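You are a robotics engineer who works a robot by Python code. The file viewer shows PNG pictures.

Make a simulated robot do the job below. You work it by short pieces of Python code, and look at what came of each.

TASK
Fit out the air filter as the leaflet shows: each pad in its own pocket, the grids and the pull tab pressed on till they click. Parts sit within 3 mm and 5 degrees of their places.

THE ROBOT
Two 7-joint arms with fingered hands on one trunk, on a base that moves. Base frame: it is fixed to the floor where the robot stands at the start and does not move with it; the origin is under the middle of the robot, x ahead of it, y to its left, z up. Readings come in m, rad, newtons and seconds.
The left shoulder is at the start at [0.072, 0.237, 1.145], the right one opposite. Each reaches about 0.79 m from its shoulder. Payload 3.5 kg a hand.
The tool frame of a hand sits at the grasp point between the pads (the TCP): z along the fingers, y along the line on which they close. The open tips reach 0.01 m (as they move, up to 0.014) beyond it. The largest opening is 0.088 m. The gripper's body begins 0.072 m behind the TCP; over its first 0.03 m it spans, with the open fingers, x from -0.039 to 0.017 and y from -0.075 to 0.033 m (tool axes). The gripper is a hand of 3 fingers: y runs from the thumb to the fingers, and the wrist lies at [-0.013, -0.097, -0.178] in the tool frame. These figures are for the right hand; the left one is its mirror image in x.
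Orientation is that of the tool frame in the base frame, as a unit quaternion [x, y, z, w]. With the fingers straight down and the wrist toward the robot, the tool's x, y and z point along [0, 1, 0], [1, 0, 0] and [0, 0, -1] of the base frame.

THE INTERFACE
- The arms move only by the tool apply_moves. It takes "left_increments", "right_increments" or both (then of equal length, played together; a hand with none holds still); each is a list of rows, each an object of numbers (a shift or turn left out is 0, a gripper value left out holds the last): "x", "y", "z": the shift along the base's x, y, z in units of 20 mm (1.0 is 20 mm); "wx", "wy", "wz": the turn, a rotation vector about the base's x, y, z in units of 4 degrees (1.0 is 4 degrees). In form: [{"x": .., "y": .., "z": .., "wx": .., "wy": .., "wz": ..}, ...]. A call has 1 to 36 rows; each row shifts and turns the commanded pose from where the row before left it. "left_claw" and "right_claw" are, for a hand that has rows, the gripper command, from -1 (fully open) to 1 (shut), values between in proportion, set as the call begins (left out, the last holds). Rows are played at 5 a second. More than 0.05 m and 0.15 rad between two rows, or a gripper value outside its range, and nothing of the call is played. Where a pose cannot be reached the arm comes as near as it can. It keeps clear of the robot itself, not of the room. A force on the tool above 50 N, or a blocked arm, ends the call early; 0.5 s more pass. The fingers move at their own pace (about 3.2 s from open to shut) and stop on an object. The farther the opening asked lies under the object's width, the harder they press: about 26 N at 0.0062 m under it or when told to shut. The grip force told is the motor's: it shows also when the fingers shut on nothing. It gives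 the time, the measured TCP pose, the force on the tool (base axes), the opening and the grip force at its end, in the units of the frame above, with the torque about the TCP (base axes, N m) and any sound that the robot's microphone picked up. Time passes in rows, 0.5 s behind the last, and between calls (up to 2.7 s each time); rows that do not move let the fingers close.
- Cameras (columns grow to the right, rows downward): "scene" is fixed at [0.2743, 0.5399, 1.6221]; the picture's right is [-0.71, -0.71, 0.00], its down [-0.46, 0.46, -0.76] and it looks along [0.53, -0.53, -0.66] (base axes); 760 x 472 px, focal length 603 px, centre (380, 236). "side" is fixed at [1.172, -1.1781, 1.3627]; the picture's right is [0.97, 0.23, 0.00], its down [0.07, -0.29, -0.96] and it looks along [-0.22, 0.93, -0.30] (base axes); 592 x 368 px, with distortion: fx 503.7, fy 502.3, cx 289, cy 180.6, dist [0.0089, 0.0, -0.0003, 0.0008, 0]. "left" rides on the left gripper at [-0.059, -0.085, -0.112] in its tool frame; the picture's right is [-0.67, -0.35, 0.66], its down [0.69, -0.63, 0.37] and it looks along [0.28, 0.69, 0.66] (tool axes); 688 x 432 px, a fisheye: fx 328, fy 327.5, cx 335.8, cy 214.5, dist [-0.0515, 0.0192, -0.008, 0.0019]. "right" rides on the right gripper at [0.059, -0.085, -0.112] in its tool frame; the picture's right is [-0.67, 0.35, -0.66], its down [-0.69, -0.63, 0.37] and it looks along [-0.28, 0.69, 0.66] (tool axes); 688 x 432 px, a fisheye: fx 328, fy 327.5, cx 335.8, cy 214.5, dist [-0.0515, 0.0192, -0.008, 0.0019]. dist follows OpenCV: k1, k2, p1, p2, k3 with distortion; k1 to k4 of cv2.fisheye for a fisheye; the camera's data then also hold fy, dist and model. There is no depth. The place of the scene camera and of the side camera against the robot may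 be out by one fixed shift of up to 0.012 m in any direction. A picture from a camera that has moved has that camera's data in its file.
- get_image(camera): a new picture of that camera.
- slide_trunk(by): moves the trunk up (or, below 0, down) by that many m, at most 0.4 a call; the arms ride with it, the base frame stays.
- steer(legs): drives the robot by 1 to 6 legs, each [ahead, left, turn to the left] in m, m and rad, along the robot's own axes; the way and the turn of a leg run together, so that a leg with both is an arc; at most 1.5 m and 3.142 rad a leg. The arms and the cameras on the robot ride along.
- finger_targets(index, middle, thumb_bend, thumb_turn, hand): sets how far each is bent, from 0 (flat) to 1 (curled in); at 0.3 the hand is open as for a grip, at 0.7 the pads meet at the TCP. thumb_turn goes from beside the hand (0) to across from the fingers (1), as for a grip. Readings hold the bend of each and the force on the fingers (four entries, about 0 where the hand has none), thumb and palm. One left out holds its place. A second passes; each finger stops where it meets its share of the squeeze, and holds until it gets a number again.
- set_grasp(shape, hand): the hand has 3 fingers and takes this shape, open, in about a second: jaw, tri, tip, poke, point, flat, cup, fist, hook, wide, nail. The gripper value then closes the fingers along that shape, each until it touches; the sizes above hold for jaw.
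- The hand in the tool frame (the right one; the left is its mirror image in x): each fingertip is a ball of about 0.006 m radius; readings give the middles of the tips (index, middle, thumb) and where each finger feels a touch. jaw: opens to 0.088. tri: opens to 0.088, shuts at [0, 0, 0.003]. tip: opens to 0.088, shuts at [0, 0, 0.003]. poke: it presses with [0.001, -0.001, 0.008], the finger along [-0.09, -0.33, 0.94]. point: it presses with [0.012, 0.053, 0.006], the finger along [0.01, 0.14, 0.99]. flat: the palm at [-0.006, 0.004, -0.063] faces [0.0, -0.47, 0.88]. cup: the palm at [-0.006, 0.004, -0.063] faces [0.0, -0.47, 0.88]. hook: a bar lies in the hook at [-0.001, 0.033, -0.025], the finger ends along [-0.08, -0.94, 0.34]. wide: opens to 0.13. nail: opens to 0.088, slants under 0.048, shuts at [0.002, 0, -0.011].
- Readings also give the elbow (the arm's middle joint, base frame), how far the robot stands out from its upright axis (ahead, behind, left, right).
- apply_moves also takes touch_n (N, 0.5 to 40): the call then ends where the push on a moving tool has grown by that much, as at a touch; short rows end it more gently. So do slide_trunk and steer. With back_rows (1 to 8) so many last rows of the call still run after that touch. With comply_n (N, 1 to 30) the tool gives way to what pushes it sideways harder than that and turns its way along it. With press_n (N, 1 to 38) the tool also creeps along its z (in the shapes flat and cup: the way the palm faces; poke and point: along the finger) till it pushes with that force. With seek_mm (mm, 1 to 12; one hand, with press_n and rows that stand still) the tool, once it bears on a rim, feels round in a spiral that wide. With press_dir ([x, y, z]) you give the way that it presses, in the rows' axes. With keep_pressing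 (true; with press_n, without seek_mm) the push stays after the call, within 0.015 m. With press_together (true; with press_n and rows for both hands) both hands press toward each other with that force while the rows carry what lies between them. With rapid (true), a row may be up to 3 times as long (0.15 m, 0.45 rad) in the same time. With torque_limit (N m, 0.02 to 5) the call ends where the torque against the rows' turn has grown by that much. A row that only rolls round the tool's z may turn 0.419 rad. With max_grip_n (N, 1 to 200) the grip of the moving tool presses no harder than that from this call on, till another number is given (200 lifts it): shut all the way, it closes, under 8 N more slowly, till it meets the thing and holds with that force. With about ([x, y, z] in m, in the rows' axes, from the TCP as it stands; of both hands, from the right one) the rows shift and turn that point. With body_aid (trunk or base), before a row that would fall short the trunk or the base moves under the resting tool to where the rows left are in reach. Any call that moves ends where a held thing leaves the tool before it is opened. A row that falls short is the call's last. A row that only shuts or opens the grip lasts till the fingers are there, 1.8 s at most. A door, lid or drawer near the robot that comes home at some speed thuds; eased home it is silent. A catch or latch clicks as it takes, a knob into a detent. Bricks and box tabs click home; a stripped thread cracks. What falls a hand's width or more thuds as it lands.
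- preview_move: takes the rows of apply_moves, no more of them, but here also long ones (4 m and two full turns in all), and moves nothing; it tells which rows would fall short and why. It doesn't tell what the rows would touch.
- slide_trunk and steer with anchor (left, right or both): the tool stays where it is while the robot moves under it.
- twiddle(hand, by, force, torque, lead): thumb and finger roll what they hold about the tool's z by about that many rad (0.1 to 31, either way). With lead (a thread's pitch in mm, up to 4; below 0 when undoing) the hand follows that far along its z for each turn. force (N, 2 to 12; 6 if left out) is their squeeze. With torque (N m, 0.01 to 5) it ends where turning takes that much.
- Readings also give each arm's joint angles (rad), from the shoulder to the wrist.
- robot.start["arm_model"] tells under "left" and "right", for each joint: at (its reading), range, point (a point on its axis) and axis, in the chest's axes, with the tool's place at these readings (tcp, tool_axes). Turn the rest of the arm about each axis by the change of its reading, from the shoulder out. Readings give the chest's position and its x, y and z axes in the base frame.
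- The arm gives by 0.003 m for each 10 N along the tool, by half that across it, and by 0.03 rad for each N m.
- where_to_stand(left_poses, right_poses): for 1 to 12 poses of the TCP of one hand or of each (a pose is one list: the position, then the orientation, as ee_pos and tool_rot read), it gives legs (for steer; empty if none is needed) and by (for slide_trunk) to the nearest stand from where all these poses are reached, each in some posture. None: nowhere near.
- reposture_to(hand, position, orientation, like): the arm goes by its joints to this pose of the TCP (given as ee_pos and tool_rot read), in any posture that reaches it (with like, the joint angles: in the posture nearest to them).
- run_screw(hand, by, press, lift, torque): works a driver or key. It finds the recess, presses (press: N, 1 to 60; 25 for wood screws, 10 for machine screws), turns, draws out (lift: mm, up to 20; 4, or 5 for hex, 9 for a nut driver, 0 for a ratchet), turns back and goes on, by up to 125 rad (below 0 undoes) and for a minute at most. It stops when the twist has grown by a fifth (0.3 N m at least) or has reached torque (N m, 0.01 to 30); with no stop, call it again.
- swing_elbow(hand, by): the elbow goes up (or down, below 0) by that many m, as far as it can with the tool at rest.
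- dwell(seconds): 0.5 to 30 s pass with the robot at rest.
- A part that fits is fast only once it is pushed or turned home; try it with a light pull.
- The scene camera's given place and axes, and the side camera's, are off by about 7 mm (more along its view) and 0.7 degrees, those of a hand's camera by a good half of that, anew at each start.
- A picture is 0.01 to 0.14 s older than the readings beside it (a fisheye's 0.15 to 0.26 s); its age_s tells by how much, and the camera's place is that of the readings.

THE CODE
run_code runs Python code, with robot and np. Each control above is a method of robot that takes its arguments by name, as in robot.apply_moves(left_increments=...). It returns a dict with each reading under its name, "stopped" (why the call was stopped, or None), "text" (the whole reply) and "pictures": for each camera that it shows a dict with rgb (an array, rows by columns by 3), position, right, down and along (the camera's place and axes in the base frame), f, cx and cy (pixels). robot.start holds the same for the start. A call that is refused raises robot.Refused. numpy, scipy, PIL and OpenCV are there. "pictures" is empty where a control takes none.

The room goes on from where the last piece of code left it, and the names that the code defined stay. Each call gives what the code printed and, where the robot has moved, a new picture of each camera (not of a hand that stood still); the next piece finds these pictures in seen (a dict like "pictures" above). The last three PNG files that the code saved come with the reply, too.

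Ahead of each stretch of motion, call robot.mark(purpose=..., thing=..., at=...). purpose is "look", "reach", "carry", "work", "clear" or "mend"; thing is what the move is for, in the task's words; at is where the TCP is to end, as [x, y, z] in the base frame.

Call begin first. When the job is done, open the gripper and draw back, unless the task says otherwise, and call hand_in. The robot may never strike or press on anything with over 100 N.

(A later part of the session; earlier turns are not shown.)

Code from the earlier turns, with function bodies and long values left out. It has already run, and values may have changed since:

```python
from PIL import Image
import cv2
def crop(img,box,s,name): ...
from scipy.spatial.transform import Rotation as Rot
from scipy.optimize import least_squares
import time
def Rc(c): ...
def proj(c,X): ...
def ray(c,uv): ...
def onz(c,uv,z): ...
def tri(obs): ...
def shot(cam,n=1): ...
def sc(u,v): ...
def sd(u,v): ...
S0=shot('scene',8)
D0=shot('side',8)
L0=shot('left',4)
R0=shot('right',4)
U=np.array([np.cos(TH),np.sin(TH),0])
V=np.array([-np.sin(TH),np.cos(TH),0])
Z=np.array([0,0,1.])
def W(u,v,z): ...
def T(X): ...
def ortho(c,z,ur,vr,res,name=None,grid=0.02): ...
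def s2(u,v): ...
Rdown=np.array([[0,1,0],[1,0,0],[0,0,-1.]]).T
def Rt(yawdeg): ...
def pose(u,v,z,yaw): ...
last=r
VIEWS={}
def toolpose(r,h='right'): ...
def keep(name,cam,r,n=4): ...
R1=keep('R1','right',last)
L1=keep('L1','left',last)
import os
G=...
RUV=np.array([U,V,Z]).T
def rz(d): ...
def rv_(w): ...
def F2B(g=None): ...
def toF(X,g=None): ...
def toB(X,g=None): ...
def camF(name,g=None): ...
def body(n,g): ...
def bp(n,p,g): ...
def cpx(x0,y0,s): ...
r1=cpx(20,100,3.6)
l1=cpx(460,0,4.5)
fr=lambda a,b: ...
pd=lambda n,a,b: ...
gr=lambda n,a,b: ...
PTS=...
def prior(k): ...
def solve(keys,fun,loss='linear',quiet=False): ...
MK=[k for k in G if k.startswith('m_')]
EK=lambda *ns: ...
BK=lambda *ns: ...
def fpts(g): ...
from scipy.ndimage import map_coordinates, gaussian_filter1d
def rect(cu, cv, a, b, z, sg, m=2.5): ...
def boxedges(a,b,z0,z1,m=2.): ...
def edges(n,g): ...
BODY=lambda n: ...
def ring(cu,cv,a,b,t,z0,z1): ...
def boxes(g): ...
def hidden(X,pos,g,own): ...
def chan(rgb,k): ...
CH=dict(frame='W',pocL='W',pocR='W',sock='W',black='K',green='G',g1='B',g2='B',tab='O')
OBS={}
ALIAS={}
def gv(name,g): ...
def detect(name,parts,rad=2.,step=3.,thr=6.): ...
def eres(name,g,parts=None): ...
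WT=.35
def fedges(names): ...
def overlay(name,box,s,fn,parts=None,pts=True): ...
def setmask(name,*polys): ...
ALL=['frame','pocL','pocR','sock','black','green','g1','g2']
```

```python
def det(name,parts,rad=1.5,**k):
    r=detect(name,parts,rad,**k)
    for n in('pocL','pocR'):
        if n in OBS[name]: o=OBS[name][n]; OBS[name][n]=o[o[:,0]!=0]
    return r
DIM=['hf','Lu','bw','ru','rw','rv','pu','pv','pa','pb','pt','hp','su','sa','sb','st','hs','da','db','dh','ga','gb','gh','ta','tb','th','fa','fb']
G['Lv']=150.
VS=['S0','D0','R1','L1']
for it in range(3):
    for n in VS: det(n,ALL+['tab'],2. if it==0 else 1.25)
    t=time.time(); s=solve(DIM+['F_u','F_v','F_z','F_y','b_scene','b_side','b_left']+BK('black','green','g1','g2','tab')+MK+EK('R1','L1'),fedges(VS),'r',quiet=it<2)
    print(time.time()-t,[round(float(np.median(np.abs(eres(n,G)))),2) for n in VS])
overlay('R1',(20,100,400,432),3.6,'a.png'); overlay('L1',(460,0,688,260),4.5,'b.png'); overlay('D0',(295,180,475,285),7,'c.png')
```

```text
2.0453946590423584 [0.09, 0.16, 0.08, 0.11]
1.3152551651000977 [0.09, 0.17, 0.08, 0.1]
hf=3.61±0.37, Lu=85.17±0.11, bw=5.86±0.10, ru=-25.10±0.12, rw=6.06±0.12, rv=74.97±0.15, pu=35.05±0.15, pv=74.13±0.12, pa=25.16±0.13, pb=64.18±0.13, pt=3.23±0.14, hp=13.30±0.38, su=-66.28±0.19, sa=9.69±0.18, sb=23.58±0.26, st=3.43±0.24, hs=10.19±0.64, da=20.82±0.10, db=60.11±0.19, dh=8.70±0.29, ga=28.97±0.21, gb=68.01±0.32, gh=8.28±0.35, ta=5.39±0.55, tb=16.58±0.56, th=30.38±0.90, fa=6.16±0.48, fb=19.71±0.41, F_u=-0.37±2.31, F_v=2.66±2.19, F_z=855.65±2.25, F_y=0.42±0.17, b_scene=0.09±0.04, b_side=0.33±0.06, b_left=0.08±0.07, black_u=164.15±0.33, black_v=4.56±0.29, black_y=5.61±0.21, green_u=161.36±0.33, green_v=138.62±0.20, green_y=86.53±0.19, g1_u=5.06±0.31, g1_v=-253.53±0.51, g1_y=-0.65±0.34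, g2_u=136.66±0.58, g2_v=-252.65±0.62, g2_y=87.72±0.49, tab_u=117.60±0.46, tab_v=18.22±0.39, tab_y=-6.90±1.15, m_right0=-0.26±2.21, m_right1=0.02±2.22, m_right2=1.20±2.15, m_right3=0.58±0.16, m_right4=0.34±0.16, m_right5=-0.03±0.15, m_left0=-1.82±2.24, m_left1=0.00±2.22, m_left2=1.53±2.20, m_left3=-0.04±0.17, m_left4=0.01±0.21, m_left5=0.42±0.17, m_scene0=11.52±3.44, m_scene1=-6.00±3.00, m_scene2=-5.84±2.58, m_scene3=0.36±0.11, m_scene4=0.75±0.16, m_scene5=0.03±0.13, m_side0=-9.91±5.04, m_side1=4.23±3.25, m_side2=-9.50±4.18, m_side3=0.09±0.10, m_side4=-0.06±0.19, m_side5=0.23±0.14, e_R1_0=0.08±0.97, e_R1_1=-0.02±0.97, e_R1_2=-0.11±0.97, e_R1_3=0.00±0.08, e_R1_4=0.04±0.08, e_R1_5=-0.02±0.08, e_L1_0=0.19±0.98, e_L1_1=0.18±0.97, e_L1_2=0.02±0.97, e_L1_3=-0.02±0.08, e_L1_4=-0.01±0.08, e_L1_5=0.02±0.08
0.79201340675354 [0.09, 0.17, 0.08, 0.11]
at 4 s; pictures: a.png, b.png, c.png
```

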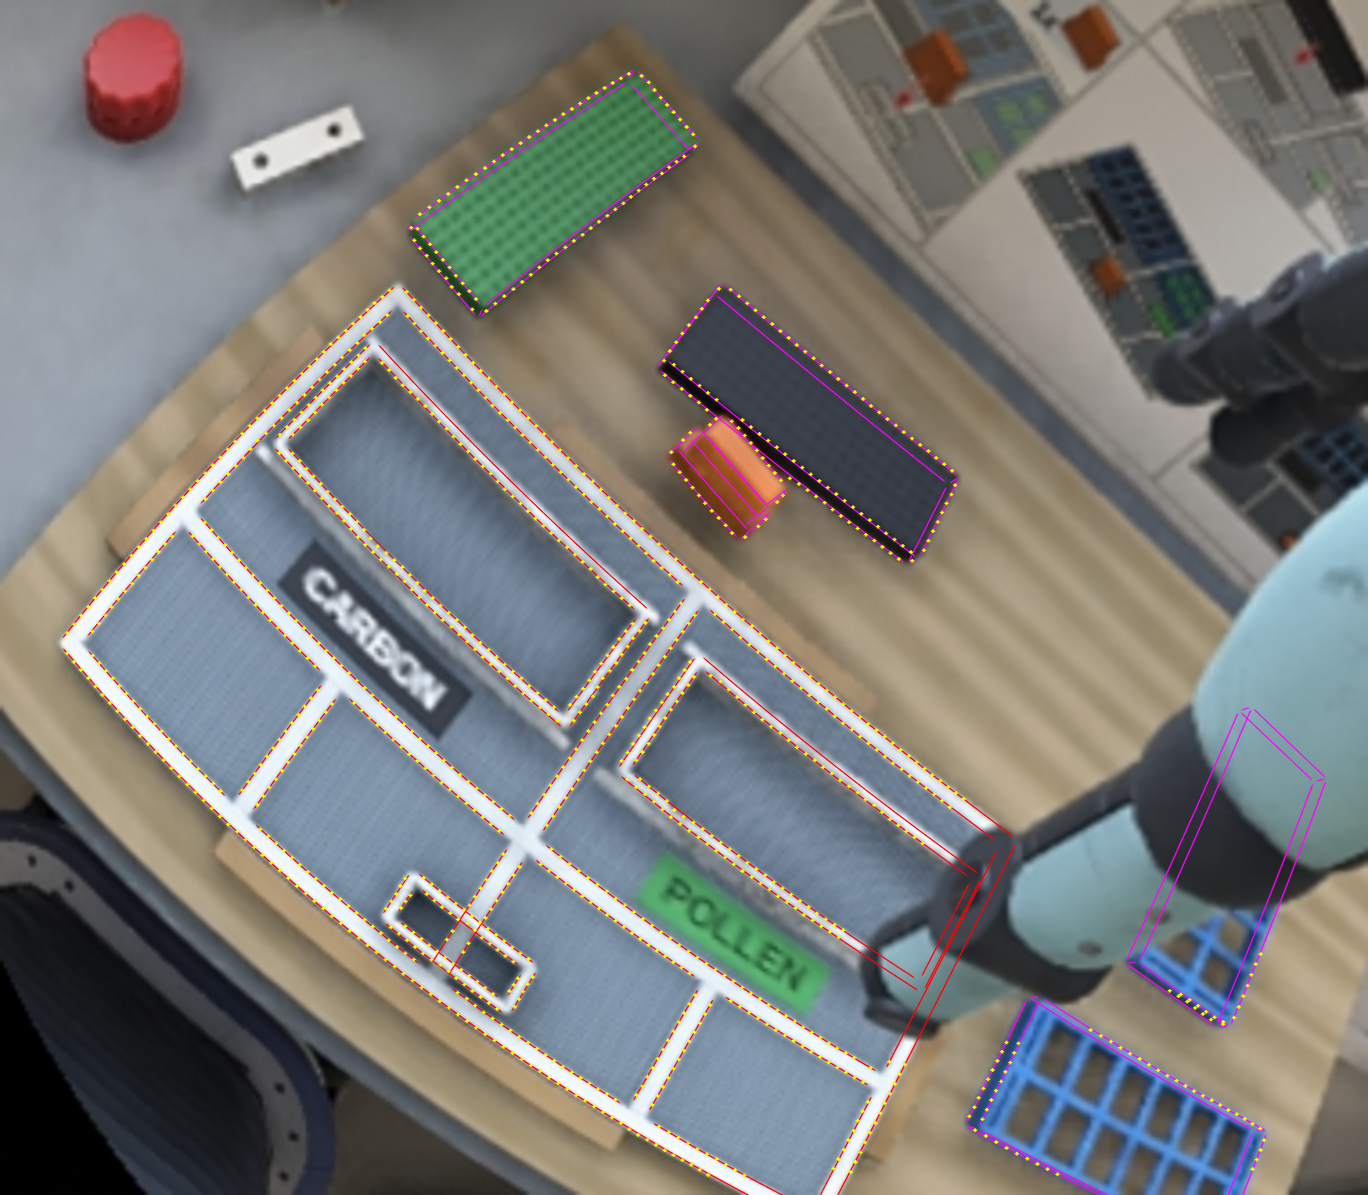

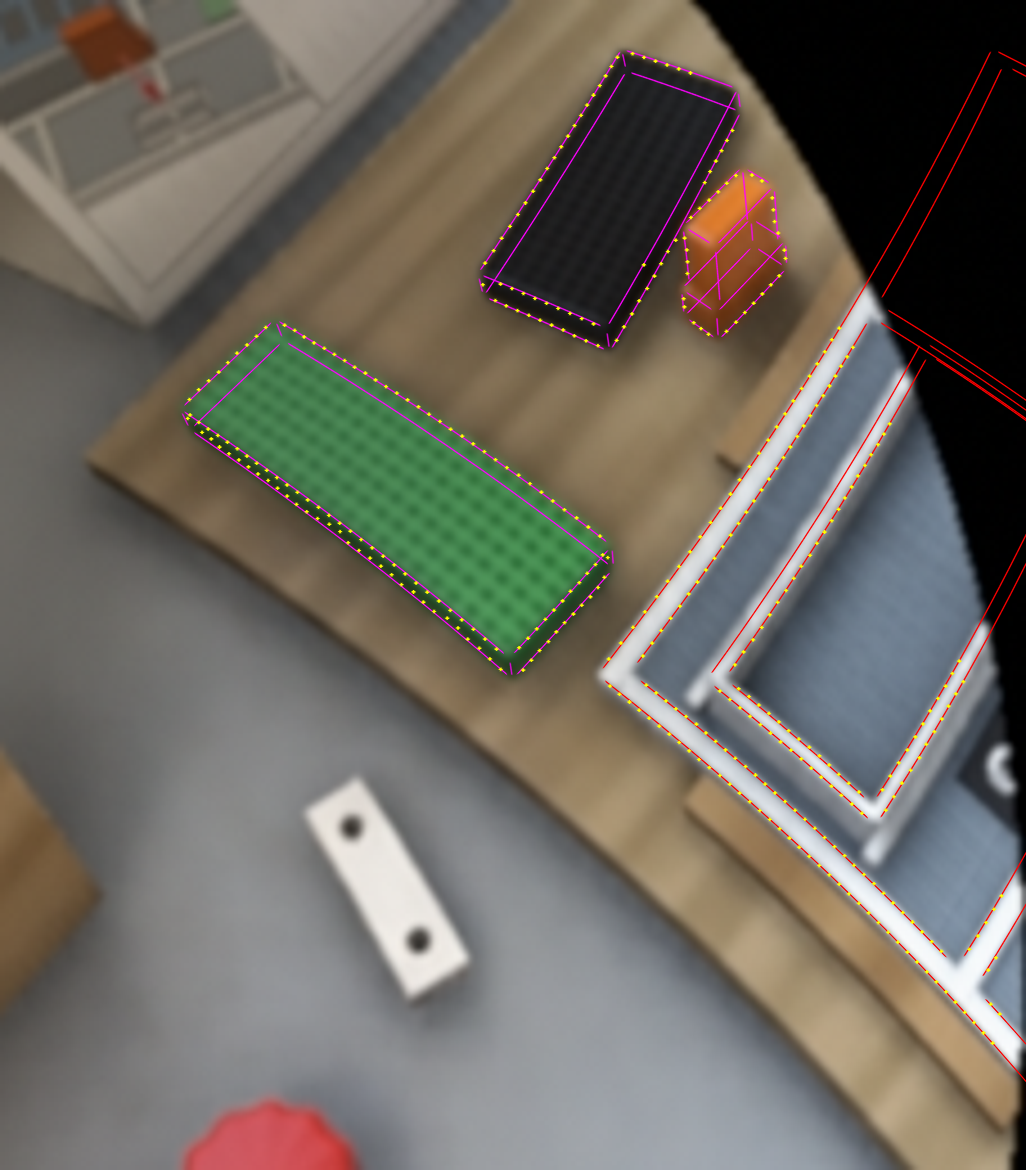

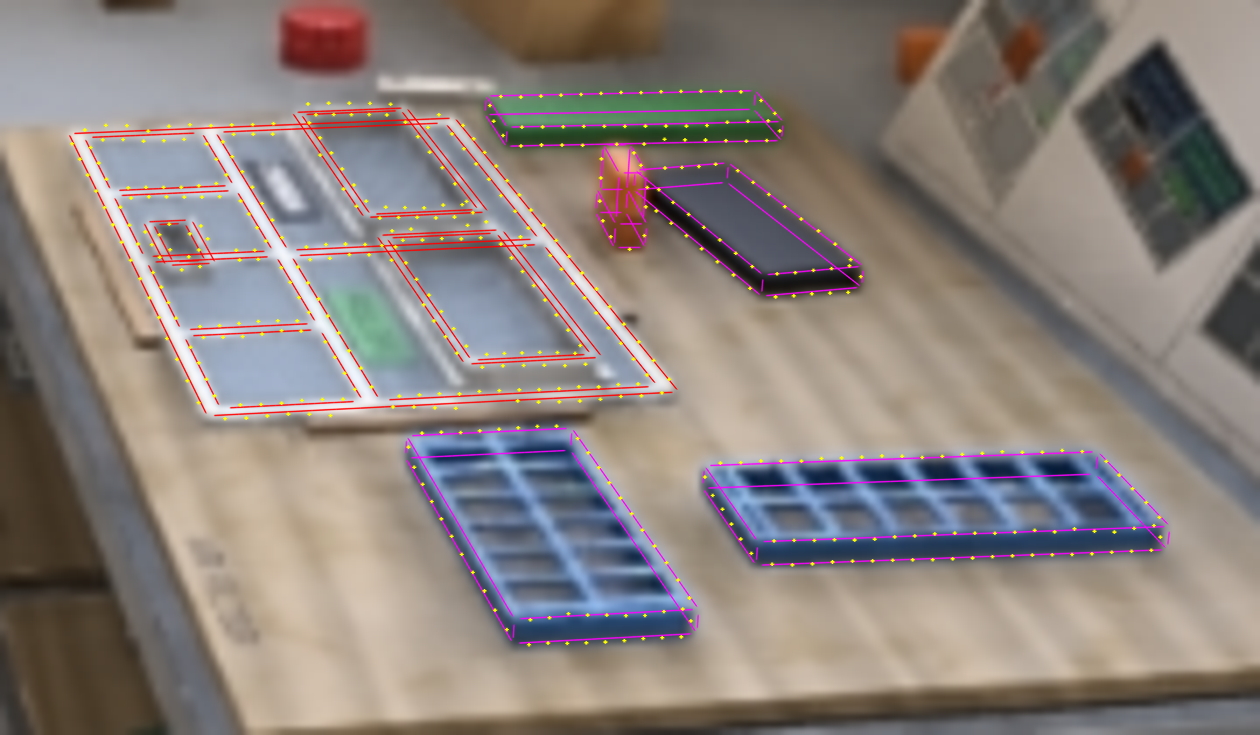

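```python
def RF(yaw): return F2B()[0]@rz(yaw)@Rdown
def cur(): return toolpose(last)
def mkrows(Ps,Rs):
    rows=[]
    for i in range(1,len(Ps)):
        d=(Ps[i]-Ps[i-1])/.02; w=Rot.from_matrix(Rs[i]@Rs[i-1].T).as_rotvec()/np.radians(4)
        rows.append(dict(zip(('x','y','z','wx','wy','wz'),map(float,[*d,*w]))))
    return rows
def path(wps,R1=None,vmax=.032,wmax=.13,rot=(0,1),p0=None,R0=None,hold=0,blend=.03):
    # wps in frame mm; corners rounded; eased timing
    if p0 is None: p0,R0=cur()
    if R1 is None: R1=R0
    Wp=[p0]+[toB(w) for w in wps]; pts=[Wp[0]]
    for i in range(1,len(Wp)-1):
        a,b,c=Wp[i-1],Wp[i],Wp[i+1]; la,lc=np.linalg.norm(a-b),np.linalg.norm(c-b)
        A=b+(a-b)/la*min(blend,la*.5); Cc=b+(c-b)/lc*min(blend,lc*.5)
        pts+=[(1-t)**2*A+2*t*(1-t)*b+t*t*Cc for t in np.linspace(0,1,12)]
    pts=np.array(pts+[Wp[-1]]); L=np.r_[0,np.cumsum(np.linalg.norm(np.diff(pts,axis=0),axis=1))]
    w=Rot.from_matrix(R1@R0.T).as_rotvec()
    for n in range(3,37-hold):
        vv=np.minimum(1,np.minimum(np.arange(n)+1,n-np.arange(n))/3.); s=np.r_[0,np.cumsum(vv)]/vv.sum()
        f=np.clip((s-rot[0])/(rot[1]-rot[0]),0,1)
        if np.diff(s).max()*L[-1]<=vmax and np.diff(f).max()*np.linalg.norm(w)<=wmax: break
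    Ps=np.stack([np.interp(s*L[-1],L,pts[:,k]) for k in range(3)],1)
    return mkrows(Ps,[Rot.from_rotvec(w*x).as_matrix()@R0 for x in f])+[{'x':0.}]*hold
def claw(w): return float(1-2*w/88.)
def tips(r=None):
    r=r or last; p,R=toolpose(r); return toF(p+np.array(r['right_fingertips'])@R.T)
def show(r):
    global last; last=r; p,R=toolpose(r); w=Rot.from_matrix(F2B()[0].T@R@Rdown.T).as_euler('xyz',degrees=True)
    print('t',r['time'],'stopped',r['stopped'],'TCP',toF(p).round(1),'rot',w.round(2),'F',r['right_ft_force'],'M',r['right_wrist_torque'],'w',r['right_grip_width'],'grip',r['right_finger_force'],r['right_finger forces'])
    print('  tips',r['right_fingertips'],'F:',tips(r).round(1).tolist(),'elbow',toF(r['right_elbow']).round(0))
    for l in r['text'].split('\n'):
        if l.split(':')[0] not in robot.start: print('  >',l)
def mv(rows,**k):
    r=robot.apply_moves(right_increments=rows,**k); show(r); return r
def prev(seq):
    p,R=cur(); Ps=[p]+[toB(s[:3]) for s in seq]; Rs=[R]+[RF(s[3]) for s in seq]
    print(robot.preview_move(right_increments=mkrows(Ps,Rs))['text'])
show(last)
prev([(165,-8,55,5.6),(165,-8,12,5.6),(165,-8,60,5.6),(35,62,60,0),(35,62,22,0),(35,62,70,0),(161,139,60,86.5),(161,139,12,86.5),(161,139,70,86.5),(35,-74,60,0),(35,-74,22,0),(35,-74,60,0),(5,-253,50,0),(5,-253,12,0),(5,-253,50,0),(35,74,50,0),(137,-253,50,87.7),(137,-253,12,87.7),(35,-74,50,0),(117,18,30,-7),(-66,0,60,0),(-66,0,25,0)])
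```

```text
t 3.6 stopped None TCP [  0.9  -9.1 258.5] rot [ 0.    0.   -0.24] F [-0.4, 0.3, 0.4] M [0.0, 0.01, -0.02] w 0.0878 grip 0.0 [0.1, 0.0, 0.1, 0.1, 0.1, 0.0]
  tips [[0.0048, 0.0488, 0.0017], [-0.0082, 0.0504, 0.0027], [-0.0003, -0.0501, 0.0017]] F: [[49.7, -4.5, 256.8], [51.3, -17.5, 255.8], [-49.2, -9.2, 256.8]] elbow [-148. -303.  459.]
right hand would fall short: row 19, 21 (row 19: joint 3, 5 at its end (1 is at the shoulder); short by 0.104 m and 0.768 rad; another posture of the arm reaches the last pose; with body_aid the robot looks for a place from which the rows are in reach)
right fingertips at the last pose, as now bent (base frame): [[0.997, 0.101, 0.878], [1.003, 0.088, 0.877], [0.907, 0.061, 0.879]]
at 4 s; pictures: scene, side
```

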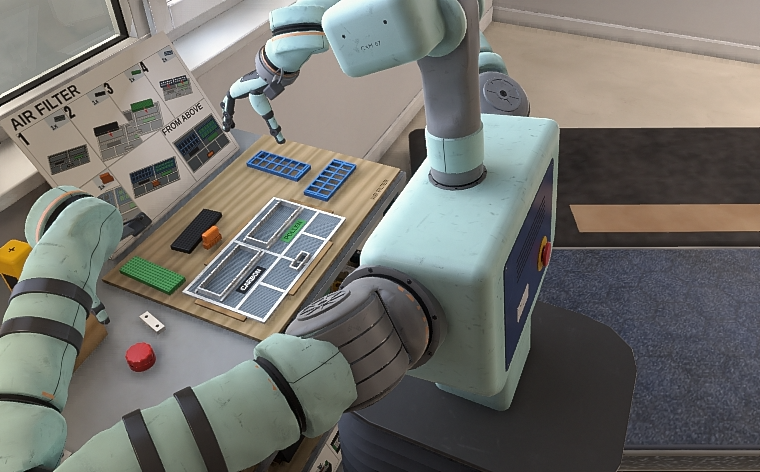

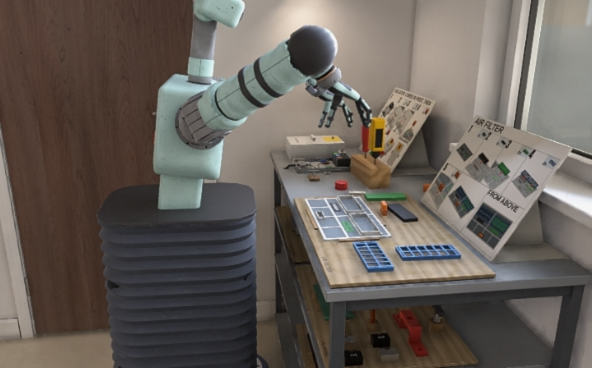

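```python
AM=robot.start['arm_model']['right']; LO,HI=np.array(AM['range']).T
def fk(q,r=None):
    r=r or last; R=np.eye(3); t=np.zeros(3); pts=[]; axs=[]
    for i in range(7):
        a=np.array(AM['axis'][i]); a/=np.linalg.norm(a); p=np.array(AM['point'][i]); pts.append(R@p+t); axs.append(R@a)
        Ri=cv2.Rodrigues(a*(q[i]-AM['at'][i]))[0]; t=R@(p-Ri@p)+t; R=R@Ri
    Cx=np.array(r['chest axes']).T; c=np.array(r['chest position'])
    return Cx@(R@np.array(AM['tcp'])+t)+c, Cx@R@np.array(AM['tool_axes']).T, np.array(pts)@Cx.T+c, np.array(axs)@Cx.T
def ik(p,R,q):
    q=np.array(q,float)
    for i in range(60):
        p1,R1_,pts,ax=fk(q); e=np.r_[p-p1,.2*Rot.from_matrix(R@R1_.T).as_rotvec()]
        J=np.vstack([np.cross(ax,p1-pts).T,.2*ax.T])
        if np.linalg.norm(e)<1e-5: break
        d=J.T@np.linalg.solve(J@J.T+1e-5*np.eye(6),e); q+=d*min(1,.3/np.abs(d).max())
    return q,np.linalg.norm(e),J
def family(s):
    p,R=toB(s[:3]),RF(s[3]); q0,e,J=ik(p,R,last['right_joint angles']); out=[]
    for sg in(1,-1):
        q=q0.copy(); n0=sg*np.linalg.svd(ik(p,R,q)[2])[2][-1]
        for k in range(40):
            q,e,J=ik(p,R,q); n=np.linalg.svd(J)[2][-1]; n*=np.sign(n@n0); n0=n
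            if e<1e-3 and (q>LO).all() and (q<HI).all(): out.append((toF(fk(q)[2][3])[2],q.copy()))
            q=q+.1*n
    out.sort(key=lambda x:x[0]); print(s)
    for o in ([out[i] for i in np.linspace(0,len(out)-1,4).astype(int)] if out else []): print('    elbow z %4.0f'%o[0],o[1].round(2))
print(toF(fk(last['right_joint angles'])[0]))
for s in [(165,-8,12,5.6),(35,62,22,0),(161,139,12,86.5),(35,-74,22,0),(5,-253,12,0),(137,-253,12,87.7),(-66,0,25,0)]: family(s)
prev([(165,-8,55,5.6),(35,62,60,0),(161,139,60,86.5),(35,-74,60,0),(5,-253,50,0),(35,74,50,0),(117,18,30,-7),(-66,0,60,0),(-66,0,25,0)])
```

```text
[ -1.3847  -8.709  260.1126]
(165, -8, 12, 5.6)
    elbow z  205 [ 1.22  0.76 -1.1   1.64 -2.83  1.43 -2.46]
    elbow z  290 [ 1.55  0.83 -1.58  1.64 -2.57  1.13 -2.1 ]
    elbow z  366 [ 1.88  0.75 -2.07  1.64 -2.38  0.8  -1.72]
    elbow z  421 [ 2.15  0.5  -2.53  1.62 -2.33  0.43 -1.17]
(35, 62, 22, 0)
    elbow z  305 [ 1.65  0.71 -1.65  2.06 -2.85  1.62 -1.74]
    elbow z  372 [ 1.92  0.65 -1.94  2.05 -2.67  1.36 -1.43]
    elbow z  444 [ 2.24  0.44 -2.29  2.04 -2.51  0.97 -0.99]
    elbow z  474 [ 2.48  0.15 -2.56  2.03 -2.52  0.61 -0.46]
(161, 139, 12, 86.5)
(35, -74, 22, 0)
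    elbow z  329 [ 1.6   1.17 -1.75  2.25 -2.85  1.34 -1.76]
    elbow z  368 [ 1.8   1.12 -2.    2.25 -2.82  1.22 -1.57]
    elbow z  414 [ 2.04  1.   -2.28  2.24 -2.81  1.05 -1.3 ]
    elbow z  452 [ 2.21  0.83 -2.52  2.23 -2.86  0.9  -0.98]
(5, -253, 12, 0)
    elbow z  135 [ 0.1   1.07 -0.02  2.21 -2.83  1.51 -2.97]
    elbow z  281 [ 0.37  1.6  -0.57  2.22 -2.63  1.01 -2.34]
    elbow z  342 [ 1.16  1.73 -1.51  2.25 -2.7   0.82 -2.02]
    elbow z  385 [ 1.91  1.66 -2.37  2.23 -2.85  0.7  -1.72]
(137, -253, 12, 87.7)
(-66, 0, 25, 0)
    elbow z  456 [ 2.27  0.52 -2.36  2.48 -2.86  1.27 -0.75]
    elbow z  456 [ 2.27  0.52 -2.36  2.48 -2.86  1.27 -0.75]
    elbow z  463 [ 2.31  0.48 -2.39  2.48 -2.86  1.23 -0.69]
    elbow z  469 [ 2.34  0.44 -2.42  2.48 -2.86  1.19 -0.62]
right hand would fall short: row 8 (row 8: joint 4 at its end (1 is at the shoulder); short by 0.007 m and 0.0 rad; another posture of the arm reaches the last pose; with body_aid the robot looks for a place from which the rows are in reach)
right fingertips at the last pose, as now bent (base frame): [[0.997, 0.101, 0.878], [1.003, 0.088, 0.877], [0.907, 0.061, 0.879]]
at 4 s; pictures: scene, side
```

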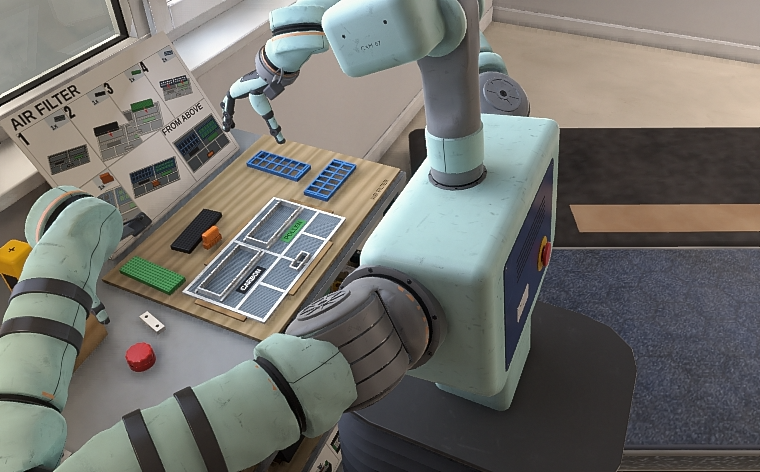

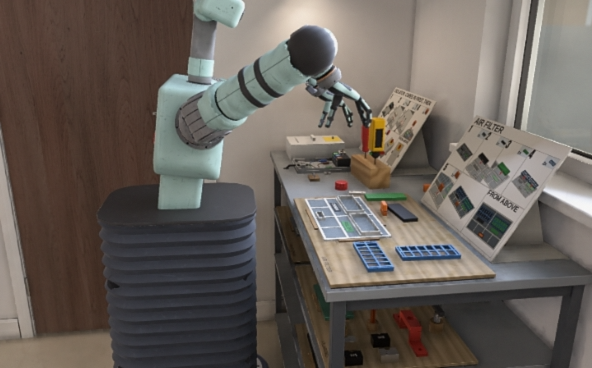

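```python
rng=np.random.default_rng(0)
def family2(s,N=150):
    p,R=toB(s[:3]),RF(s[3]); out=[]
    for k in range(N):
        q0=np.r_[rng.uniform(0,2.6),rng.uniform(0,1.6),rng.uniform(-2.5,0),1.8,rng.uniform(-3,3),rng.uniform(-2,2),rng.uniform(-3,3)]
        q,e,J=ik(p,R,q0); q=(q+np.pi)%(2*np.pi)-np.pi
        if e<1e-3 and (q>LO).all() and (q<HI).all(): out.append((toF(fk(q)[2][3])[2],q))
    print(s)
    for key in sorted({tuple(np.sign(o[1][4:])) for o in out}):
        oo=sorted([o for o in out if tuple(np.sign(o[1][4:]))==key],key=lambda x:-x[1][2])
        print('    ',' | '.join('%3.0f '%o[0]+str(o[1].round(2)) for o in (oo[0],oo[len(oo)//2],oo[-1])))
for s in [(1,-9,258,0),(165,-8,12,5.6),(35,62,22,0),(100,100,60,45),(161,139,12,86.5),(35,-74,22,0),(5,-253,12,0),(85,-160,50,45),(137,-253,12,87.7),(137,-253,12,-92.3),(-66,0,25,0)]: family2(s)
```

```text
(1, -9, 258, 0)
     337 [ 1.59  0.97 -0.77  2.25 -2.79  2.42 -2.6 ] | 435 [ 2.01  1.17 -1.29  2.26 -2.28  1.82 -2.16] | 588 [ 2.95  0.93 -2.43  2.24 -1.64  0.82 -1.8 ]
     299 [ 1.48  0.86 -0.62  2.24  2.41 -2.78  2.63] | 452 [ 2.11  1.19 -1.41  2.26  1.97 -1.72  2.09] | 578 [ 2.88  0.99 -2.35  2.25  1.91 -0.92  1.82]
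(165, -8, 12, 5.6)
     202 [ 1.21  0.76 -1.09  1.64 -2.84  1.44 -2.48] | 296 [ 1.57  0.83 -1.62  1.64 -2.56  1.11 -2.07] | 418 [ 2.14  0.53 -2.49  1.62 -2.32  0.46 -1.24]
      48 [ 0.76 -0.09  0.02  1.61  0.48 -1.87  0.69] | 245 [ 1.37  0.82 -1.33  1.64  1.16 -1.29  1.58] | 421 [ 2.16  0.5  -2.53  1.62  1.02 -0.42  2.19]
      56 [ 0.78 -0.26  0.2   1.61  2.3   1.82  2.48] |  57 [ 0.78  0.15 -0.22  1.61  2.66  1.87  2.89] |  58 [ 0.78  0.16 -0.23  1.61  2.67  1.87  2.9 ]
(35, 62, 22, 0)
     306 [ 1.65  0.71 -1.66  2.06 -2.85  1.62 -1.73] | 394 [ 2.01  0.61 -2.04  2.05 -2.62  1.26 -1.32] | 474 [ 2.48  0.15 -2.56  2.03 -2.53  0.61 -0.45]
      23 [ 0.41 -0.4  -0.27  2.01  0.18 -2.09  0.85] | 228 [ 1.36  0.69 -1.34  2.06  1.26 -1.89  2.27] | 474 [ 2.48  0.16 -2.55  2.03  0.94 -0.62  2.99]
      76 [ 0.83  0.38 -0.78  2.04  2.51  2.33 -2.93] | 126 [ 1.01  0.53 -0.96  2.05  2.78  2.2  -2.61] | 136 [ 1.04  0.55 -1.    2.05  2.82  2.17 -2.55]
      13 [ 0.53 -0.09 -0.43  2.02  2.03  2.31  2.76] |  13 [ 0.53 -0.09 -0.43  2.02  2.03  2.31  2.76] |  13 [ 0.53 -0.09 -0.43  2.02  2.03  2.31  2.76]
(100, 100, 60, 45)
     467 [ 2.35  0.4  -2.53  1.73 -0.66 -0.11 -2.95] | 467 [ 2.35  0.4  -2.53  1.73 -0.66 -0.11 -2.95] | 467 [ 2.35  0.4  -2.53  1.73 -0.66 -0.11 -2.95]
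     463 [ 2.32  0.44 -2.48  1.73 -0.09 -0.08  2.71] | 464 [ 2.33  0.44 -2.49  1.73 -0.16 -0.08  2.78] | 464 [ 2.33  0.44 -2.49  1.73 -0.18 -0.08  2.8 ]
     216 [ 1.29  0.68 -1.06  1.74 -2.5   1.3  -2.98] | 370 [ 1.88  0.75 -1.84  1.75 -2.09  0.64 -2.42] | 460 [ 2.3   0.47 -2.45  1.73 -2.82  0.09 -0.96]
     139 [ 1.06  0.48 -0.71  1.73 -2.8   1.63  2.97] | 143 [ 1.07  0.49 -0.73  1.73 -2.78  1.61  2.99] | 143 [ 1.07  0.49 -0.73  1.73 -2.78  1.61  2.99]
      67 [ 0.81 -0.35  0.09  1.71  0.8  -2.19  0.27] | 258 [ 1.44  0.74 -1.26  1.74  1.39 -1.13  0.93] | 461 [ 2.3   0.47 -2.45  1.73  0.31 -0.08  2.28]
     465 [ 2.33  0.43 -2.5   1.73  2.78  0.09 -0.23] | 465 [ 2.33  0.43 -2.5   1.73  2.74  0.09 -0.2 ] | 465 [ 2.34  0.42 -2.51  1.73  2.69  0.09 -0.13]
      60 [ 0.8  -0.2  -0.05  1.71  2.57  2.17  2.04] |  63 [ 0.83 -0.   -0.22  1.72  2.82  2.08  2.29] | 468 [ 2.35  0.39 -2.54  1.73  2.38  0.11  0.19]
(161, 139, 12, 86.5)
     329 [ 1.89  0.29 -2.29  0.89 -2.8  -0.84 -1.23] | 337 [ 1.94  0.24 -2.45  0.89 -2.54 -0.86 -1.34] | 339 [ 1.96  0.21 -2.52  0.89 -2.43 -0.88 -1.38]
     160 [ 1.22  0.15 -0.47  0.88 -2.49  1.62  1.73] | 266 [ 1.61  0.41 -1.56  0.9  -1.15  0.99  1.88] | 331 [ 1.91  0.28 -2.33  0.89 -0.02  0.84  1.44]
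     150 [ 1.22 -0.26  0.48  0.88  0.88 -2.   -0.6 ] | 223 [ 1.44  0.37 -1.16  0.9   2.14 -1.2  -0.56] | 288 [ 1.7   0.4  -1.77  0.9   2.76 -0.91 -0.85]
     159 [ 1.27 -0.33  0.69  0.89  2.51  2.02  1.12] | 337 [ 1.95  0.24 -2.45  0.89  0.16  0.86  1.35] | 340 [ 1.97  0.2  -2.55  0.89  0.3   0.89  1.27]
(35, -74, 22, 0)
     321 [ 1.55  1.17 -1.7   2.25 -2.86  1.37 -1.8 ] | 354 [ 1.73  1.14 -1.91  2.25 -2.83  1.26 -1.65] | 452 [ 2.22  0.83 -2.52  2.23 -2.86  0.9  -0.98]
       9 [ 0.41 -0.3   0.1   2.21  0.47 -2.19  0.59] | 204 [ 0.97  1.07 -1.01  2.24  1.14 -1.72  1.88] | 457 [ 2.24  0.79 -2.55  2.23  0.73 -0.87  2.68]
      -3 [ 0.4  -0.06 -0.03  2.21  2.18  2.28  2.38] |   6 [ 0.43  0.22 -0.18  2.22  2.37  2.29  2.67] |  28 [ 0.48  0.43 -0.3   2.22  2.56  2.24  2.94]
(5, -253, 12, 0)
     414 [-0.91  2.32  0.42  2.13 -2.84  0.55 -1.42] | 331 [ 0.94  1.72 -1.26  2.25 -2.67  0.85 -2.08] | 380 [ 1.85  1.67 -2.3   2.23 -2.83  0.71 -1.76]
     220 [ 1.64 -0.34  2.06  2.24  0.05 -1.89 -1.06] | 220 [ 1.64 -0.34  2.06  2.24  0.05 -1.89 -1.06] | 220 [ 1.64 -0.34  2.06  2.24  0.05 -1.89 -1.06]
      18 [ 0.6  -0.22  0.85  2.23  0.86 -2.38  0.16] | 319 [ 0.74  1.7  -1.02  2.24  0.96 -0.89  1.46] | 380 [ 1.84  1.67 -2.29  2.23  0.68 -0.71  1.75]
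      17 [ 0.59 -0.21  0.84  2.23  2.22  2.38  1.52] |  -6 [0.36 0.06 0.56 2.22 2.52 2.31 1.95] |   1 [0.24 0.3  0.39 2.22 2.8  2.16 2.31]
(85, -160, 50, 45)
      72 [ 0.57  0.61  0.06  1.85 -2.81  1.99  2.12] | 339 [ 1.49  1.45 -1.61  1.88 -1.58  0.6   2.87] | 435 [ 2.16  1.22 -2.56  1.86 -0.2   0.17  1.96]
     147 [ 1.28 -0.35  1.34  1.88  0.78 -2.75 -0.43] | 397 [ 1.94  1.37 -2.21  1.87  2.12 -0.32 -0.23] | 431 [ 2.14  1.24 -2.53  1.86  2.85 -0.18 -0.93]
      75 [ 0.57  0.63  0.04  1.85  1.65 -1.97  0.29] | 300 [ 1.19  1.43 -1.22  1.88  1.81 -0.78  0.11] | 352 [ 1.59  1.44 -1.75  1.88  1.89 -0.54  0.  ]
      40 [0.68 0.15 0.44 1.86 2.62 2.6  1.34] |  40 [0.68 0.15 0.44 1.86 2.62 2.6  1.34] |  40 [0.68 0.15 0.44 1.86 2.62 2.6  1.34]
(137, -253, 12, 87.7)
     276 [ 1.67  0.31  2.24  0.94 -0.58 -2.18 -1.7 ] | 333 [ 1.72  1.01 -2.36  0.94 -2.71 -1.35 -1.64] | 340 [ 1.76  0.97 -2.52  0.94 -2.56 -1.36 -1.7 ]
     152 [ 0.92  0.72 -0.03  0.93 -2.68  2.26  0.82] | 261 [ 1.26  1.11 -1.3   0.95 -1.26  1.54  1.06] | 337 [ 1.74  0.99 -2.45  0.94 -0.25  1.36  0.7 ]
     198 [ 1.38  0.2   1.56  0.95  0.57 -2.77 -1.05] | 228 [ 1.1   1.05 -0.91  0.94  2.56 -1.69 -1.04] | 271 [ 1.32  1.12 -1.42  0.95  2.85 -1.5  -1.23]
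(137, -253, 12, -92.3)
     306 [ 1.94 -0.18  2.38  1.38 -2.14 -0.92  1.48] | 108 [ 1.07 -0.21  0.83  1.38 -0.6  -1.99  1.67] |  80 [ 0.91 -0.    0.44  1.37 -0.02 -2.38  2.04]
     267 [ 1.38  0.98 -1.39  1.39 -2.82  2.17 -1.57] | 325 [ 1.66  0.97 -1.86  1.39 -2.36  1.83 -1.31] | 393 [ 2.01  0.73 -2.56  1.38 -1.65  1.28 -1.1 ]
      79 [ 0.9   0.03  0.39  1.37  0.06 -2.43  2.1 ] | 324 [ 1.65  0.97 -1.85  1.39  1.93 -1.84  2.99] | 387 [ 1.98  0.77 -2.48  1.38  2.15 -1.35  2.79]
     319 [ 1.97 -0.14  2.47  1.38  0.41  0.88 -2.08] |  77 [ 0.86  0.15  0.21  1.37  1.38  2.64 -2.96] | 158 [ 0.98  0.75 -0.62  1.38  2.31  2.85 -2.44]
(-66, 0, 25, 0)
     461 [ 2.3   0.49 -2.38  2.48 -2.86  1.24 -0.71] | 461 [ 2.3   0.49 -2.38  2.48 -2.86  1.24 -0.71] | 469 [ 2.34  0.44 -2.42  2.48 -2.86  1.19 -0.62]
       4 [ 0.05 -0.36 -0.42  2.45  0.23 -2.22  0.76] | 196 [ 1.15  0.85 -1.29  2.5   1.33 -2.24  2.56] | 432 [ 2.15  0.63 -2.25  2.49  1.06 -1.4   2.99]
      77 [ 0.71  0.62 -0.88  2.49  2.32  2.63 -2.96] | 167 [ 1.04  0.81 -1.18  2.5   2.76  2.33 -2.36] | 184 [ 1.11  0.84 -1.25  2.5   2.83  2.28 -2.25]
     -10 [ 0.32  0.15 -0.56  2.47  1.81  2.68  2.57] |  28 [ 0.52  0.43 -0.71  2.48  2.01  2.76  2.9 ] |  28 [ 0.52  0.43 -0.71  2.48  2.01  2.76  2.9 ]
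at 4 s; pictures: none, as the robot has not moved
```

```python
def onpart(n,du,dv,z): return bp(n,[du,dv,z],G)
hv=onpart('black',0,-12,75); print(hv)
qa=np.array(last['right_joint angles'])
for seed in ([1.45,.85,-1.35,1.7,1.25,-1.3,1.6],[1.7,.85,-1.7,1.7,1.25,-1.0,1.8]):
    qb,e,J=ik(toB(hv),RF(G['black_y']),seed); print(qb.round(2))
    for f in np.linspace(0,1,11):
        p,R,pts,ax=fk(qa+(qb-qa)*f); print(round(f,1),toF(p).round(0),'fing',toF(p+R@[0,.06,0]).round(0),'thumb',toF(p+R@[0,-.056,0]).round(0),'cam',toF(p+R@[.059,-.085,-.112]).round(0),'elbow',toF(pts[3]).round(0))
```

```text
[165.3247  -7.3823  75.    ]
[ 1.51  0.88 -1.34  1.7   1.33 -1.35  1.58]
0.0 [ -1.  -9. 260.] fing [ 59.  -9. 260.] thumb [-57.  -9. 260.] cam [-87.  50. 372.] elbow [-151. -303.  459.]
0.1 [-29.  50. 243.] fing [ 27.  44. 224.] thumb [-82.  56. 261.] cam [-68.  71. 389.] elbow [-139. -299.  447.]
0.2 [-49. 107. 256.] fing [ -5.  99. 216.] thumb [-90. 115. 294.] cam [-34.  77. 405.] elbow [-128. -296.  433.]
0.3 [-44. 153. 291.] fing [-24. 151. 234.] thumb [-62. 155. 343.] cam [ 12.  67. 404.] elbow [-117. -292.  418.]
0.4 [ -6. 177. 328.] fing [-14. 190. 270.] thumb [  1. 165. 382.] cam [ 55.  47. 378.] elbow [-108. -289.  402.]
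0.5 [ 55. 177. 346.] fing [ 28. 210. 305.] thumb [ 81. 146. 385.] cam [ 80.  27. 333.] elbow [-100. -286.  386.]
0.6 [124. 153. 333.] fing [ 95. 204. 320.] thumb [151. 106. 346.] cam [ 82.  15. 283.] elbow [ -93. -283.  368.]
0.7 [179. 114. 287.] fing [169. 172. 300.] thumb [188.  60. 275.] cam [ 69.  17. 244.] elbow [ -87. -281.  349.]
0.8 [206.  69. 218.] fing [227. 120. 243.] thumb [186.  22. 195.] cam [ 59.  28. 221.] elbow [ -83. -278.  330.]
0.9 [200.  27. 143.] fing [248.  58. 161.] thumb [155.  -1. 125.] cam [ 61.  39. 206.] elbow [ -80. -275.  310.]
1.0 [165.  -7.  75.] fing [225.  -2.  75.] thumb [110. -13.  75.] cam [ 75.  43. 187.] elbow [ -78. -273.  290.]
[ 1.79  0.89 -1.74  1.7   1.36 -1.08  1.65]
0.0 [ -1.  -9. 260.] fing [ 59.  -9. 260.] thumb [-57.  -9. 260.] cam [-87.  50. 372.] elbow [-151. -303.  459.]
0.1 [-29.  42. 239.] fing [ 27.  33. 219.] thumb [-82.  50. 257.] cam [-65.  69. 384.] elbow [-141. -298.  452.]
0.2 [-48.  93. 242.] fing [ -7.  79. 201.] thumb [-87. 106. 281.] cam [-28.  74. 392.] elbow [-132. -293.  443.]
0.3 [-44. 136. 264.] fing [-28. 126. 207.] thumb [-59. 146. 317.] cam [ 17.  65. 384.] elbow [-123. -288.  435.]
0.4 [-11. 164. 288.] fing [-24. 167. 230.] thumb [  1. 162. 343.] cam [ 55.  44. 355.] elbow [-114. -283.  425.]
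0.5 [ 43. 171. 298.] fing [  9. 195. 255.] thumb [ 75. 148. 338.] cam [ 74.  22. 309.] elbow [-107. -278.  415.]
0.6 [104. 156. 284.] fing [ 69. 201. 267.] thumb [137. 113. 300.] cam [ 69.   9. 264.] elbow [ -99. -273.  405.]
0.7 [155. 123. 246.] fing [140. 181. 254.] thumb [169.  70. 239.] cam [ 54.  10. 230.] elbow [ -92. -268.  394.]
0.8 [184.  81. 191.] fing [201. 135. 211.] thumb [168.  30. 173.] cam [ 44.  23. 213.] elbow [ -86. -264.  382.]
0.9 [187.  35. 131.] fing [233.  70. 146.] thumb [143.   3. 117.] cam [ 52.  38. 202.] elbow [ -80. -259.  370.]
1.0 [165.  -7.  75.] fing [225.  -2.  75.] thumb [110. -13.  75.] cam [ 75.  43. 187.] elbow [ -75. -254.  358.]
at 4 s; pictures: none, as the robot has not moved
```

```python
fl=lambda x:[float(a) for a in x]
robot.mark(purpose='reach',thing='black carbon pad',at=fl(toB(onpart('black',0,-12,13))))
r=robot.reposture_to(hand='right',position=fl(toB(hv)),orientation=fl(Rot.from_matrix(RF(G['black_y'])).as_quat()),like=fl(qb)); show(r); print(r['right_joint angles'],r['chest position'])
R2=keep('R2','right',last); L2=keep('L2','left',last,2); S2=keep('S2','scene',last,2); D2=keep('D2','side',last,2)
```

```text
t 8.0 stopped None TCP [165.9  -8.4  75.3] rot [0.   0.   5.54] F [-0.2, -0.1, -0.5] M [0.0, 0.02, 0.02] w 0.0881 grip 0.0 [0.1, 0.0, 0.0, 0.0, 0.1, 0.0]
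  tips [[0.0048, 0.0488, 0.0017], [-0.0082, 0.0504, 0.0027], [-0.0003, -0.0501, 0.0017]] F: [[214.0, 1.1, 73.6], [216.9, -11.7, 72.6], [116.1, -13.6, 73.6]] elbow [ -77. -258.  358.]
[1.785, 0.901, -1.71, 1.723, 1.353, -1.11, 1.672] [0.6022, 0.0543, 1.1427]
at 8 s; pictures: scene, right, side
```

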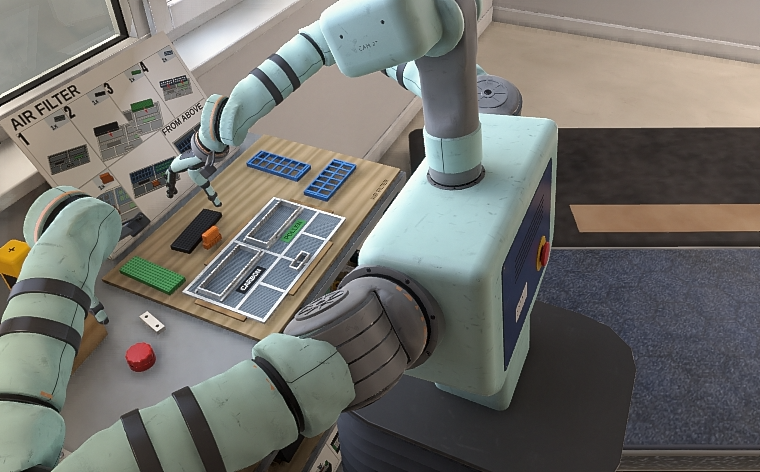

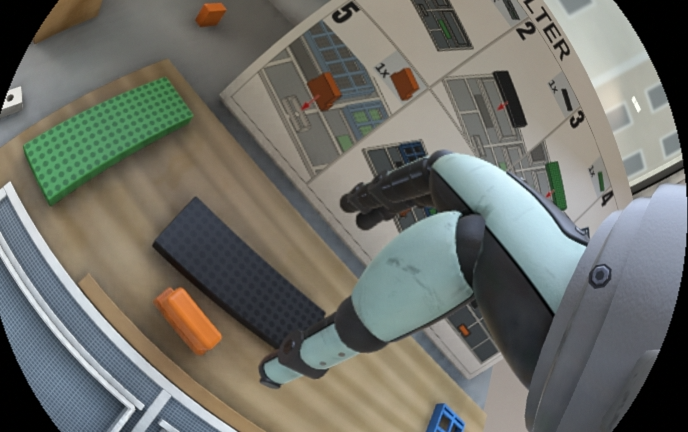

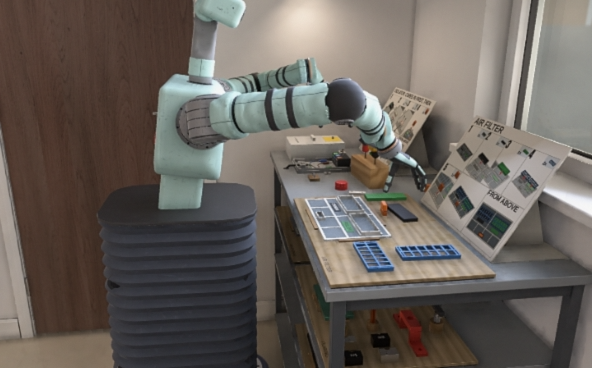

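```python
VIEWS['R2']['mask']=VIEWS['R1']['mask']
def addview(name,parts,extra=[],rads=(5,3,1.5)):
    for i,rad in enumerate(rads):
        n=det(name,parts,rad,step=4.); solve(EK(name)+extra,fedges([name]) if i else (lambda g:eres(name,g)/1.),'r',quiet=i<len(rads)-1)
    print(n,'med',round(float(np.median(np.abs(eres(name,G)))),2))
addview('R2',ALL+['tab']); VS.append('R2')
s=solve(DIM+['F_u','F_v','F_z','F_y','b_scene','b_side','b_left']+BK('black','green','g1','g2','tab')+MK+EK('R1','L1','R2'),fedges(VS),'r')
overlay('R2',(0,50,400,432),3,'a.png')
def drawtips(name,s=6,half=60,r=None,ctr=None):
    c=camF(name); tp=tips(r or VIEWS[name]['r']); q=proj(c,tp); m=(q.mean(0) if ctr is None else np.array(ctr)).astype(int); box=(m[0]-half,m[1]-half,m[0]+half,m[1]+half)
    im=np.array(Image.fromarray(c['rgb']).crop(box).resize((int(2*half*s),)*2,Image.BICUBIC))
    for X in tp:
        d=X-c['position']; d/=np.linalg.norm(d); a=np.cross(d,Z); a/=np.linalg.norm(a); b=np.cross(d,a)
        qq=proj(c,[X+6*(a*np.cos(t)+b*np.sin(t)) for t in np.linspace(0,2*np.pi,40)])
        cv2.polylines(im,[np.int32(((qq-box[:2]+.5)*s-.5)*16)],False,(255,0,0),1,cv2.LINE_AA,4)
    return im
Image.fromarray(np.vstack([np.hstack([drawtips('S2',7,45),drawtips('D2',10.5,30)]),np.hstack([drawtips('R2',6.3,50,ctr=(290,365)),drawtips('R2',6.3,50,ctr=(375,205))])])).save('b.png')
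crop(R2['rgb'],(220,0,520,200),4.5,'c.png')
```

```text
e_R2_0=-0.30±0.21, e_R2_1=0.16±0.19, e_R2_2=1.29±0.15, e_R2_3=0.05±0.05, e_R2_4=0.05±0.07, e_R2_5=-0.02±0.03
{'frame': 160, 'pocL': 102, 'black': 123, 'green': 149, 'g2': 20, 'tab': 47} med 0.19
hf=4.23±0.29, Lu=85.19±0.09, bw=5.92±0.07, ru=-25.08±0.11, rw=6.04±0.11, rv=74.95±0.14, pu=35.11±0.09, pv=74.08±0.10, pa=25.18±0.12, pb=64.18±0.12, pt=3.25±0.13, hp=13.85±0.30, su=-66.26±0.18, sa=9.69±0.18, sb=23.58±0.25, st=3.43±0.24, hs=10.80±0.59, da=20.85±0.06, db=59.94±0.14, dh=9.36±0.21, ga=28.91±0.20, gb=68.00±0.29, gh=8.65±0.31, ta=5.12±0.26, tb=16.61±0.19, th=30.97±0.68, fa=6.06±0.23, fb=19.82±0.23, F_u=-0.27±2.19, F_v=3.04±2.12, F_z=854.64±2.19, F_y=0.41±0.16, b_scene=0.08±0.04, b_side=0.32±0.06, b_left=0.05±0.07, black_u=164.24±0.20, black_v=4.50±0.20, black_y=5.57±0.12, green_u=161.39±0.24, green_v=138.55±0.17, green_y=86.70±0.12, g1_u=5.17±0.29, g1_v=-253.73±0.47, g1_y=-0.61±0.34, g2_u=137.04±0.47, g2_v=-252.82±0.56, g2_y=87.71±0.41, tab_u=117.80±0.24, tab_v=18.21±0.20, tab_y=-7.17±0.50, m_right0=-0.33±2.14, m_right1=-0.28±2.17, m_right2=0.97±2.12, m_right3=0.59±0.15, m_right4=0.38±0.12, m_right5=-0.06±0.13, m_left0=-1.74±2.19, m_left1=0.01±2.16, m_left2=1.73±2.17, m_left3=-0.03±0.16, m_left4=0.05±0.20, m_left5=0.38±0.17, m_scene0=11.53±3.34, m_scene1=-5.93±2.87, m_scene2=-5.63±2.53, m_scene3=0.39±0.09, m_scene4=0.77±0.15, m_scene5=0.03±0.13, m_side0=-9.79±4.95, m_side1=4.46±3.20, m_side2=-10.64±4.04, m_side3=0.08±0.09, m_side4=-0.06±0.18, m_side5=0.17±0.13, e_R1_0=0.29±0.77, e_R1_1=-0.12±0.77, e_R1_2=-0.72±0.72, e_R1_3=-0.02±0.07, e_R1_4=0.04±0.07, e_R1_5=-0.01±0.06, e_L1_0=0.20±0.97, e_L1_1=0.18±0.97, e_L1_2=-0.00±0.97, e_L1_3=-0.02±0.08, e_L1_4=-0.01±0.08, e_L1_5=0.02±0.08, e_R2_0=-0.22±0.77, e_R2_1=0.11±0.77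, e_R2_2=0.63±0.72, e_R2_3=0.02±0.07, e_R2_4=0.01±0.07, e_R2_5=-0.01±0.06
at 8 s; pictures: a.png, b.png, c.png
```

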